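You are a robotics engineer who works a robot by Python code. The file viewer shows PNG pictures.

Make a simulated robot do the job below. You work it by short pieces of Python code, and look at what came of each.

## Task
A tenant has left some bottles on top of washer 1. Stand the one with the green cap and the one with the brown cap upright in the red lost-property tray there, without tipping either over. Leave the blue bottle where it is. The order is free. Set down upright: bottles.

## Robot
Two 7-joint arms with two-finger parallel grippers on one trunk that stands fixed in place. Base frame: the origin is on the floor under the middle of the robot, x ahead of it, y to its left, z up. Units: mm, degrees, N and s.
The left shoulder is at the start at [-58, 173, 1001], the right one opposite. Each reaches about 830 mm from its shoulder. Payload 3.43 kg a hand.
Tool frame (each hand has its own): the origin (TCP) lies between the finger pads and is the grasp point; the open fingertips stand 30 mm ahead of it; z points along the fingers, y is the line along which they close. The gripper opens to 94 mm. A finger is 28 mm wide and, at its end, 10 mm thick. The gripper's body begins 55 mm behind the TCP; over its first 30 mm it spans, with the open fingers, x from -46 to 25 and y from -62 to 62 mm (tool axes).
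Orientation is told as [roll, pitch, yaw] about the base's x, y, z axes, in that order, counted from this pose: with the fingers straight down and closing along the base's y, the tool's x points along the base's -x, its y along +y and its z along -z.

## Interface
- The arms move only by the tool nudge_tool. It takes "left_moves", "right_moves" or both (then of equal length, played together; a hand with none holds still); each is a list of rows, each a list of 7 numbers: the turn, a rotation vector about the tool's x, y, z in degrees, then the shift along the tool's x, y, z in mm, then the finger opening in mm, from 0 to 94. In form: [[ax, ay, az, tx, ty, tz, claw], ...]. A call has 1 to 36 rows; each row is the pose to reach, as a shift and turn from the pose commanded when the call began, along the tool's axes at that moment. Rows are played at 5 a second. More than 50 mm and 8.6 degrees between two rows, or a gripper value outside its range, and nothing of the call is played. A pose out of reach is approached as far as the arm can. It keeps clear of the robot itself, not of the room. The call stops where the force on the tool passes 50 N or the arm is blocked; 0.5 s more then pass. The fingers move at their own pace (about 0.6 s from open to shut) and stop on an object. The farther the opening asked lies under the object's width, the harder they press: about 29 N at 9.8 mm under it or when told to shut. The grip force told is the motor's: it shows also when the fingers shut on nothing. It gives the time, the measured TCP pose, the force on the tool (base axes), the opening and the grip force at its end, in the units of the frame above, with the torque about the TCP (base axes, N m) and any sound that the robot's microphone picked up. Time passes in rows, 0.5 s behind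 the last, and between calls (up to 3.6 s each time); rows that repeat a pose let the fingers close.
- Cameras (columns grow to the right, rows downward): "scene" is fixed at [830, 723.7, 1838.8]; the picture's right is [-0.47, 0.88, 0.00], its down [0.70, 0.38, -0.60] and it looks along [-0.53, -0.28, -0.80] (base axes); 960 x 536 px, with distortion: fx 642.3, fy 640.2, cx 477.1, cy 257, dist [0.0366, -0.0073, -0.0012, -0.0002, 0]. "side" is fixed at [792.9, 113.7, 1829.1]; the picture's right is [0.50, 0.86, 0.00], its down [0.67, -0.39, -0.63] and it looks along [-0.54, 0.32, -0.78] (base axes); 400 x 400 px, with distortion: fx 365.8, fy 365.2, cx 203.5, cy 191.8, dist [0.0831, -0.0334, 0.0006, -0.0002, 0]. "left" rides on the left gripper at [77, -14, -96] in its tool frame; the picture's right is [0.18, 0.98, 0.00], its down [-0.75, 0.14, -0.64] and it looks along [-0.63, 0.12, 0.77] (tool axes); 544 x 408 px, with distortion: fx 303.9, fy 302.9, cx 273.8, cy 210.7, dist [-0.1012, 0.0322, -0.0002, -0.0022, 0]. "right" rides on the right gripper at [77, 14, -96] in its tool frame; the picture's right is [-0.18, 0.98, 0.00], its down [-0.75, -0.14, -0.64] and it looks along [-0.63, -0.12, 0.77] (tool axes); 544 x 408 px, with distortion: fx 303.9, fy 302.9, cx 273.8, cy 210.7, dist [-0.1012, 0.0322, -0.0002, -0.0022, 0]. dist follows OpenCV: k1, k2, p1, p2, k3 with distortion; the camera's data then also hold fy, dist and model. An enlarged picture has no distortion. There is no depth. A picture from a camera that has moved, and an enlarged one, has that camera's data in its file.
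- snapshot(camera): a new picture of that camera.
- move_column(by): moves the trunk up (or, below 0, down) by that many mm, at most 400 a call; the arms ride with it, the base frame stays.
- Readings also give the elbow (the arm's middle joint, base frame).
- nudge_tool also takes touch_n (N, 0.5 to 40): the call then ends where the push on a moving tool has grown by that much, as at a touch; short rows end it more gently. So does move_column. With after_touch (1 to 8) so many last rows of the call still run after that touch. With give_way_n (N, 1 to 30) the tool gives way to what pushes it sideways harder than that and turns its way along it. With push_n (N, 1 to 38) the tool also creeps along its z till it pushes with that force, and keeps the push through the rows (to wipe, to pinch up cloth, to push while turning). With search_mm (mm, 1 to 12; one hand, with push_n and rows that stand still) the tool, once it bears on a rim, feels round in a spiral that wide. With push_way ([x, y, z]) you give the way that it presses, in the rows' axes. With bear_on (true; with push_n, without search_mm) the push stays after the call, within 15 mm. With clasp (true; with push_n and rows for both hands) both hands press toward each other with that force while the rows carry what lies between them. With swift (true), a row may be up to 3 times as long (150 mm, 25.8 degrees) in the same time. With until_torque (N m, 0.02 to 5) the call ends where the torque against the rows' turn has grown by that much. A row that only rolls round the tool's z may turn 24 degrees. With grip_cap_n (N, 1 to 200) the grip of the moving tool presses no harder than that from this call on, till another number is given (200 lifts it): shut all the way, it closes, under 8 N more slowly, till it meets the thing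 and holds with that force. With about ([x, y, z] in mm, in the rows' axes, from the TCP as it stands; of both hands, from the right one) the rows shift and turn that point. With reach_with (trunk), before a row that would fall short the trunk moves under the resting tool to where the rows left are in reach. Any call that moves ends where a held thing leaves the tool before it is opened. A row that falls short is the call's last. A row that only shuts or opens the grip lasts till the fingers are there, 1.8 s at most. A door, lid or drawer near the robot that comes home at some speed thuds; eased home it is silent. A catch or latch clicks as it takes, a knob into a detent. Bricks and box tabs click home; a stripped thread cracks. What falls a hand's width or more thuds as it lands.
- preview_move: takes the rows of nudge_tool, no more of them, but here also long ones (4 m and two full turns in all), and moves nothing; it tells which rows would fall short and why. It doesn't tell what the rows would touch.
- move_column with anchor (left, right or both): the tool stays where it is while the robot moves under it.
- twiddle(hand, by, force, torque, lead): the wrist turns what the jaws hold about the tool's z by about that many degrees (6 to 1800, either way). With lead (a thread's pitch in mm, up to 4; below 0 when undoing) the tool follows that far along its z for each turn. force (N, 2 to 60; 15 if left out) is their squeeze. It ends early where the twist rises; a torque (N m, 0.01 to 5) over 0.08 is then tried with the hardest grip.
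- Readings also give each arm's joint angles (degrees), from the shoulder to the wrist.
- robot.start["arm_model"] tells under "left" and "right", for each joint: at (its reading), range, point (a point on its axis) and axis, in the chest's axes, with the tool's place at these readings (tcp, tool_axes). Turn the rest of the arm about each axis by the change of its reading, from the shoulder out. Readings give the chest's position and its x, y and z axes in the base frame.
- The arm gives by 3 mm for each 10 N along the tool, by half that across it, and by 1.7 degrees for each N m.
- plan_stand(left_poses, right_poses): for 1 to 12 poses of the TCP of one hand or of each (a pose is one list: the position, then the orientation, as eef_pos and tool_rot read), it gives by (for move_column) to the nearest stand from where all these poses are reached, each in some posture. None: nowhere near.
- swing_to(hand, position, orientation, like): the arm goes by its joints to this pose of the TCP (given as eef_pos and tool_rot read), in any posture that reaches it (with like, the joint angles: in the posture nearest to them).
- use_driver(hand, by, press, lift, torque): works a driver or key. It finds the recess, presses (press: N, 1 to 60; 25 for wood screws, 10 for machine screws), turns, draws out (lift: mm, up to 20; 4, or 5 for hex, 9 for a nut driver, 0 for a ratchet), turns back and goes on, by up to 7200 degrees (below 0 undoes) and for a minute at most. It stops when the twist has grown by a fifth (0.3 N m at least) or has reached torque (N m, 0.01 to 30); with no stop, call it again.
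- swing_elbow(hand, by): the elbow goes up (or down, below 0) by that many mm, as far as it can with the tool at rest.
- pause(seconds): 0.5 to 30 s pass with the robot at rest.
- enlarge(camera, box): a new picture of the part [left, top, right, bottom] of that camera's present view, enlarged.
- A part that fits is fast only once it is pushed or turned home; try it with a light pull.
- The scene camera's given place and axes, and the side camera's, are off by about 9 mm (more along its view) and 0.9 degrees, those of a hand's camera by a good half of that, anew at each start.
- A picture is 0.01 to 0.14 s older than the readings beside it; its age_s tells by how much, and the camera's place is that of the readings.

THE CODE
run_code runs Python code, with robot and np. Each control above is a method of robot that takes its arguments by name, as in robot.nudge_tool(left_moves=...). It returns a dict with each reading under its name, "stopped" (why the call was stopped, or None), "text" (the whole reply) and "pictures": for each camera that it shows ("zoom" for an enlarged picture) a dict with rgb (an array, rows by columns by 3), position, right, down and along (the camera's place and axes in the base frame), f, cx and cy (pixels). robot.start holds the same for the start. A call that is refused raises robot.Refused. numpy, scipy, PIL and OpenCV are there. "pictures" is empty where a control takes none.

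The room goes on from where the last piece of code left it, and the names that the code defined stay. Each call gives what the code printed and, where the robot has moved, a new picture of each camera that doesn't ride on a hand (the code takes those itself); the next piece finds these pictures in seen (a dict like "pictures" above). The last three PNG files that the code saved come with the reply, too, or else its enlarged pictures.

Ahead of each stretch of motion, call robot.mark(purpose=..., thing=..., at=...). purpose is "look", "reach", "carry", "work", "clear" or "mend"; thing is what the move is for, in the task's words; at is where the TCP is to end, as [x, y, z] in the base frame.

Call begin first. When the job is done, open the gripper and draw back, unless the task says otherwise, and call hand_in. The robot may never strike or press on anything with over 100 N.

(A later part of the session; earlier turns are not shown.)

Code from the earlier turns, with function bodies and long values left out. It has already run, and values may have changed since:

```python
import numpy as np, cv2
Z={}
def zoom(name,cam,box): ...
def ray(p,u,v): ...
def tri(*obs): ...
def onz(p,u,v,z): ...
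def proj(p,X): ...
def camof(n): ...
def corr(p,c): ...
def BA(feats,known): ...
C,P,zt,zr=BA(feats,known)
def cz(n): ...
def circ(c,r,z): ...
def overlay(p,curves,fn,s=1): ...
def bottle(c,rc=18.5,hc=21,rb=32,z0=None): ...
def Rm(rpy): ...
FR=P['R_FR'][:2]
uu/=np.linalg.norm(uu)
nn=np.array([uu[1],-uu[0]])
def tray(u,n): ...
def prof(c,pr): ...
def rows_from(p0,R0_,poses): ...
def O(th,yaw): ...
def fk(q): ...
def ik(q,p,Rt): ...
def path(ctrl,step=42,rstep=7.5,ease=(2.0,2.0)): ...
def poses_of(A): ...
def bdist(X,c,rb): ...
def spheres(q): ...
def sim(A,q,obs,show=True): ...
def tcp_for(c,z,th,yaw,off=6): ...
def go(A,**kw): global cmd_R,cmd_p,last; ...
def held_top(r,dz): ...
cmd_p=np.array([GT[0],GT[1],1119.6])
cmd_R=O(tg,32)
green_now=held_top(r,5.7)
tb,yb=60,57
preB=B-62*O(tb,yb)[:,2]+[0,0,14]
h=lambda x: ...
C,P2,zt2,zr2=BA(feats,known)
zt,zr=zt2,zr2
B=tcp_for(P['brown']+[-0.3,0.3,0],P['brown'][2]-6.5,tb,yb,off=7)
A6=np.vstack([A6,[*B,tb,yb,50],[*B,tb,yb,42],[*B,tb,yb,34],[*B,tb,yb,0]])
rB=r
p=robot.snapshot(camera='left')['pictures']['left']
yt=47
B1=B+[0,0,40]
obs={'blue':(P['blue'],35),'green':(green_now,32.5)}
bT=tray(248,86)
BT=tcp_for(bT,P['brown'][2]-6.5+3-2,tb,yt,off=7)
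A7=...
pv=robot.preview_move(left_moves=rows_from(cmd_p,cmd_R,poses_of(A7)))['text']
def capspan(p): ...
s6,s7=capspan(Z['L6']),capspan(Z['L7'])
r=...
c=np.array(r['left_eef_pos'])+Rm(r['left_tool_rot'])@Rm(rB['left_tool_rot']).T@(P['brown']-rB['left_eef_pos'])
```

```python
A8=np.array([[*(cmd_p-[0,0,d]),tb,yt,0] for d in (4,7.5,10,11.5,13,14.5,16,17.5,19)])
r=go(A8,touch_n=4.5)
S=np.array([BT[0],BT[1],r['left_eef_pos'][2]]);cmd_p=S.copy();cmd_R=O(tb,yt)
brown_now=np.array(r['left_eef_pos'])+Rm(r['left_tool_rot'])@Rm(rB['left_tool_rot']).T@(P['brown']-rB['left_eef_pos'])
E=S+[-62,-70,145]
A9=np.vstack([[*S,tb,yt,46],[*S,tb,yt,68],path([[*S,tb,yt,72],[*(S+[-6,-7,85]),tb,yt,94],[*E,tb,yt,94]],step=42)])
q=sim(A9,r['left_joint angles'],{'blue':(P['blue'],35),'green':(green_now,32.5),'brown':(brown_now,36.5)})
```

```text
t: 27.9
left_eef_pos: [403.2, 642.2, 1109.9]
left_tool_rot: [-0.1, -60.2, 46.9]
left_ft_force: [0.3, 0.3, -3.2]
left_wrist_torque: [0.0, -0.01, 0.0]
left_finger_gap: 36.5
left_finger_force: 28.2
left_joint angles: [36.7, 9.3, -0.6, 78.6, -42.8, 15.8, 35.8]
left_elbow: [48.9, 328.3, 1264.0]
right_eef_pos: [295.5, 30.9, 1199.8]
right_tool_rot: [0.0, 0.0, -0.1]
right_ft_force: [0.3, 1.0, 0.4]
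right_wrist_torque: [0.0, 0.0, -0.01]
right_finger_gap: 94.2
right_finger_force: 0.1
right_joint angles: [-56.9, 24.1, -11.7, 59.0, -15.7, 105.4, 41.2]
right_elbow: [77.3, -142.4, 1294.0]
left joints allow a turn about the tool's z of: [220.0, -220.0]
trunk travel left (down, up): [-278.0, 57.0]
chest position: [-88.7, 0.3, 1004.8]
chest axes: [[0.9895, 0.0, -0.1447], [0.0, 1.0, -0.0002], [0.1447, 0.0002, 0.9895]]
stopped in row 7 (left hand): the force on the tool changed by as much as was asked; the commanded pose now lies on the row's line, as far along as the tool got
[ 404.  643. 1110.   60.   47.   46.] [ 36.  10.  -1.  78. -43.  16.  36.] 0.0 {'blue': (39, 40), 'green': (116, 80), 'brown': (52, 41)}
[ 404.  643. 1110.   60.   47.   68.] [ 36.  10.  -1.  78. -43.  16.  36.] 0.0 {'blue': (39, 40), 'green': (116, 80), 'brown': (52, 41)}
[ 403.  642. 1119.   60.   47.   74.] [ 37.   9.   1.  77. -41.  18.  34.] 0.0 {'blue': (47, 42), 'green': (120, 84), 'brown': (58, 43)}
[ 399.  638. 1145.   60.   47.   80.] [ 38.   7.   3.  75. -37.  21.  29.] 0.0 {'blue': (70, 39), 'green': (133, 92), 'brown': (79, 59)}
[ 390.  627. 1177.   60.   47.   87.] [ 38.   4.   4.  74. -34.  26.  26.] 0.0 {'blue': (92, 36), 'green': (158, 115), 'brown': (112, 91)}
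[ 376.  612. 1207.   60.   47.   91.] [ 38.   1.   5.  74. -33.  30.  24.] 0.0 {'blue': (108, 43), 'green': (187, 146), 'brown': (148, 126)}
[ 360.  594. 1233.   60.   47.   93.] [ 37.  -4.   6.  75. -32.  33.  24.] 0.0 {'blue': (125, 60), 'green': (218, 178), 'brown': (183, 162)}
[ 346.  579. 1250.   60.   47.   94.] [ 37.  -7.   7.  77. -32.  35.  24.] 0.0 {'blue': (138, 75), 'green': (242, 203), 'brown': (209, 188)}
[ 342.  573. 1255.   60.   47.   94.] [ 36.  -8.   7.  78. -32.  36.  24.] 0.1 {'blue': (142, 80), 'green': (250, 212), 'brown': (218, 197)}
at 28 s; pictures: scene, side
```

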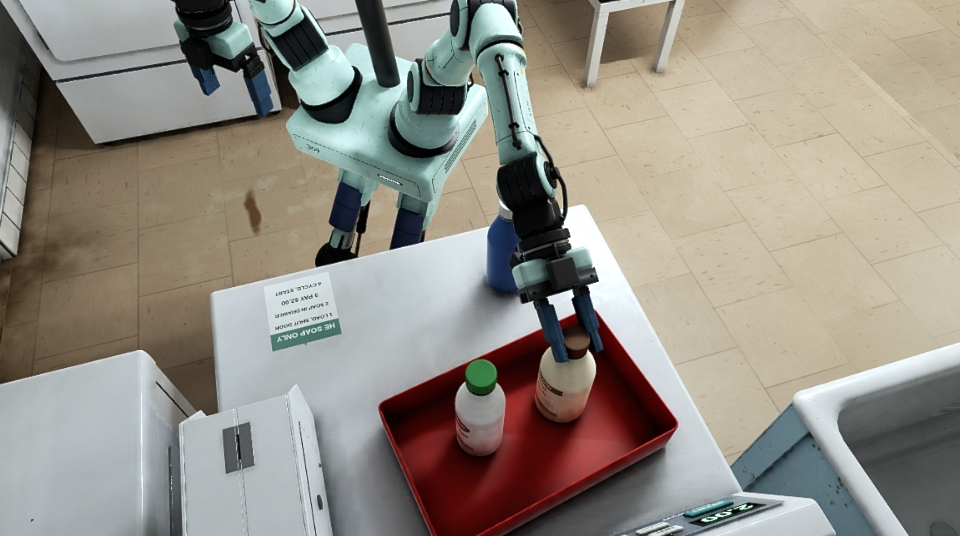

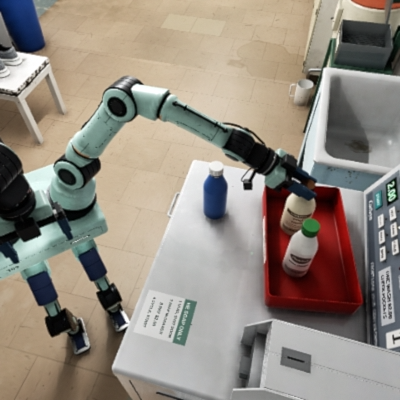

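```python
robot.mark(purpose='clear',thing='bottle with the brown cap',at=[float(x) for x in E.round(1)])
r=go(A9)
cur=prof(green_now,[(0,19),(198,32.5)])+prof(brown_now,[(0,19),(188,36.5)])+prof(P['blue'],[(0,19),(198,35)])
zoom('sc_f','scene',[370,180,700,536]);overlay(cz('sc_f'),cur,'sc_f.png')
zoom('si_f','side',[190,140,370,320]);overlay(cz('si_f'),cur,'si_f.png',2)
```

```text
t: 30.4
left_eef_pos: [341.5, 571.9, 1253.5]
left_tool_rot: [0.1, -59.9, 46.7]
left_ft_force: [-0.3, -0.7, 0.1]
left_wrist_torque: [0.03, -0.01, -0.01]
left_finger_gap: 93.9
left_finger_force: 0.1
left_joint angles: [35.7, -8.5, 6.2, 78.1, -32.6, 35.4, 23.8]
left_elbow: [-24.2, 273.6, 1305.9]
right_eef_pos: [295.4, 30.7, 1199.9]
right_tool_rot: [0.0, 0.0, -0.1]
right_ft_force: [-1.3, -1.2, -0.2]
right_wrist_torque: [0.0, -0.01, 0.01]
right_finger_gap: 94.2
right_finger_force: 0.0
right_joint angles: [-56.9, 24.1, -11.7, 59.0, -15.7, 105.4, 41.2]
right_elbow: [80.2, -145.7, 1296.0]
left joints allow a turn about the tool's z of: [200.0, -200.0]
trunk travel left (down, up): [-278.0, 57.0]
chest position: [-88.8, 0.1, 1004.8]
chest axes: [[0.9895, 0.0, -0.1446], [0.0, 1.0, 0.0], [0.1446, 0.0, 0.9895]]
sc_f (538, 960, 3) {'position': array([ 830. ,  723.7, 1838.8]), 'right': array([-0.4723,  0.8815,  0.    ]), 'down': array([ 0.7046,  0.3775, -0.6008]), 'along': array([-0.5296, -0.2837, -0.7994]), 'f': 971.1, 'cx': 392.9, 'cy': 116.5, 'age_s': 0.129}
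si_f (400, 400, 3) {'position': array([ 792.9,  113.7, 1829.1]), 'right': array([0.5018, 0.865 , 0.    ]), 'down': array([ 0.6718, -0.3897, -0.6299]), 'along': array([-0.5449,  0.3161, -0.7766]), 'f': 817.7, 'cx': 31.8, 'cy': 115.7, 'age_s': 0.107}
at 30 s; pictures: scene, side, sc_f.png, si_f.png
```

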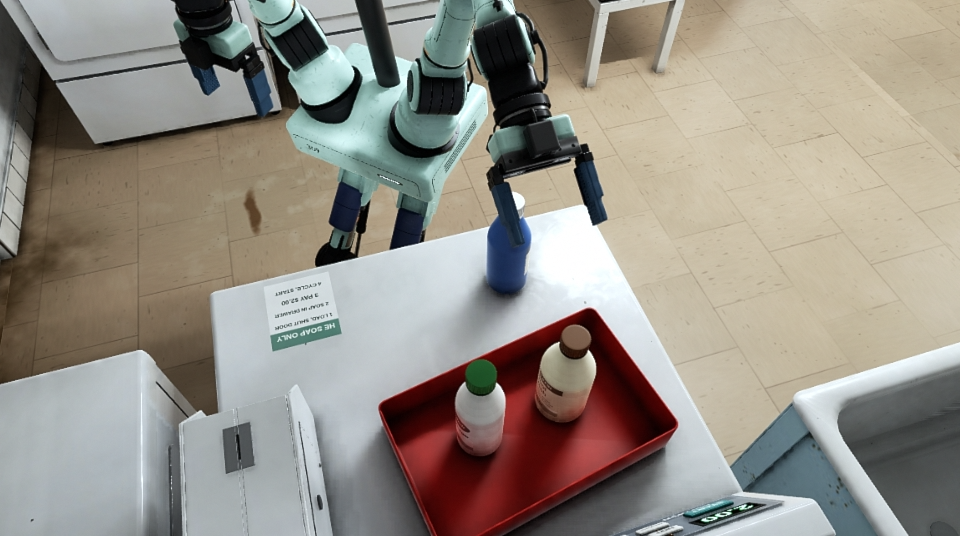

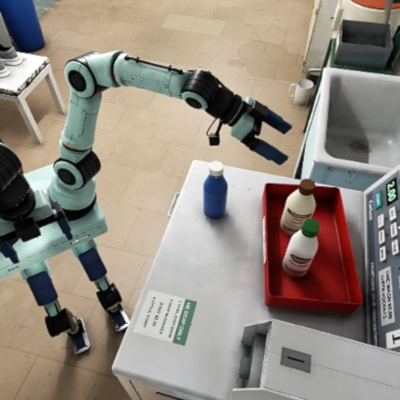

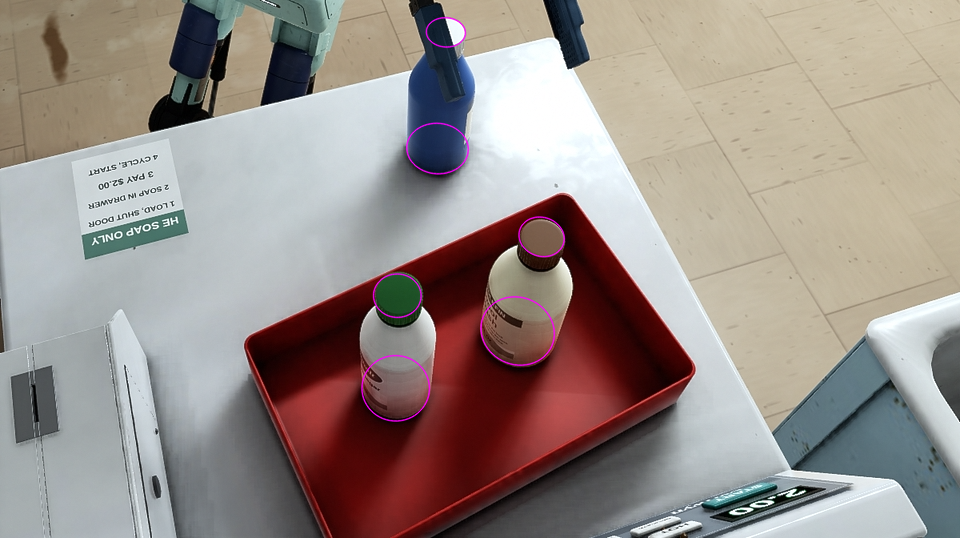

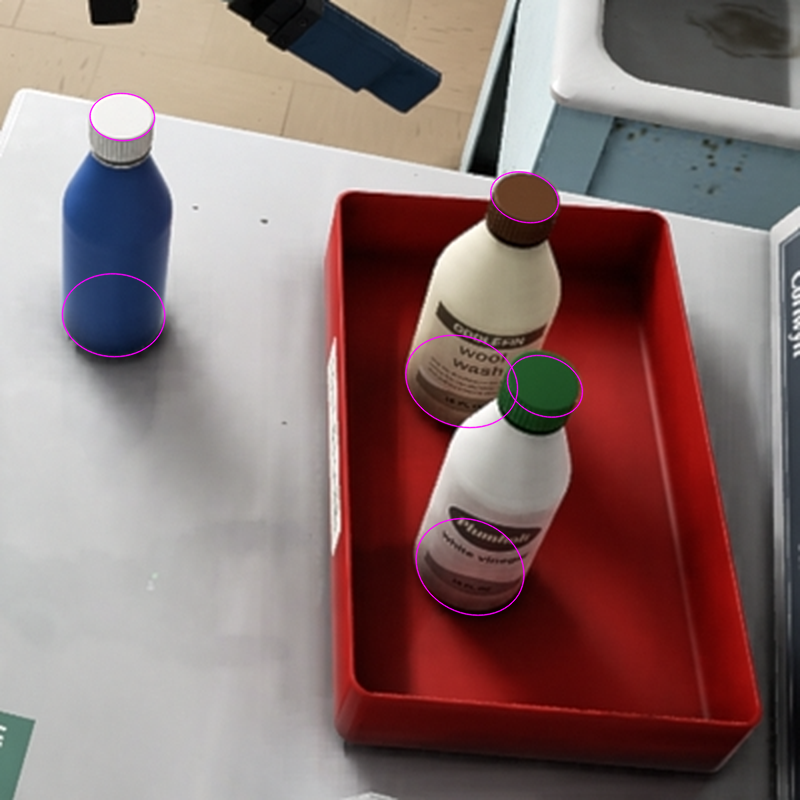

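Request:
hand_in()

```text
Handed in.
```

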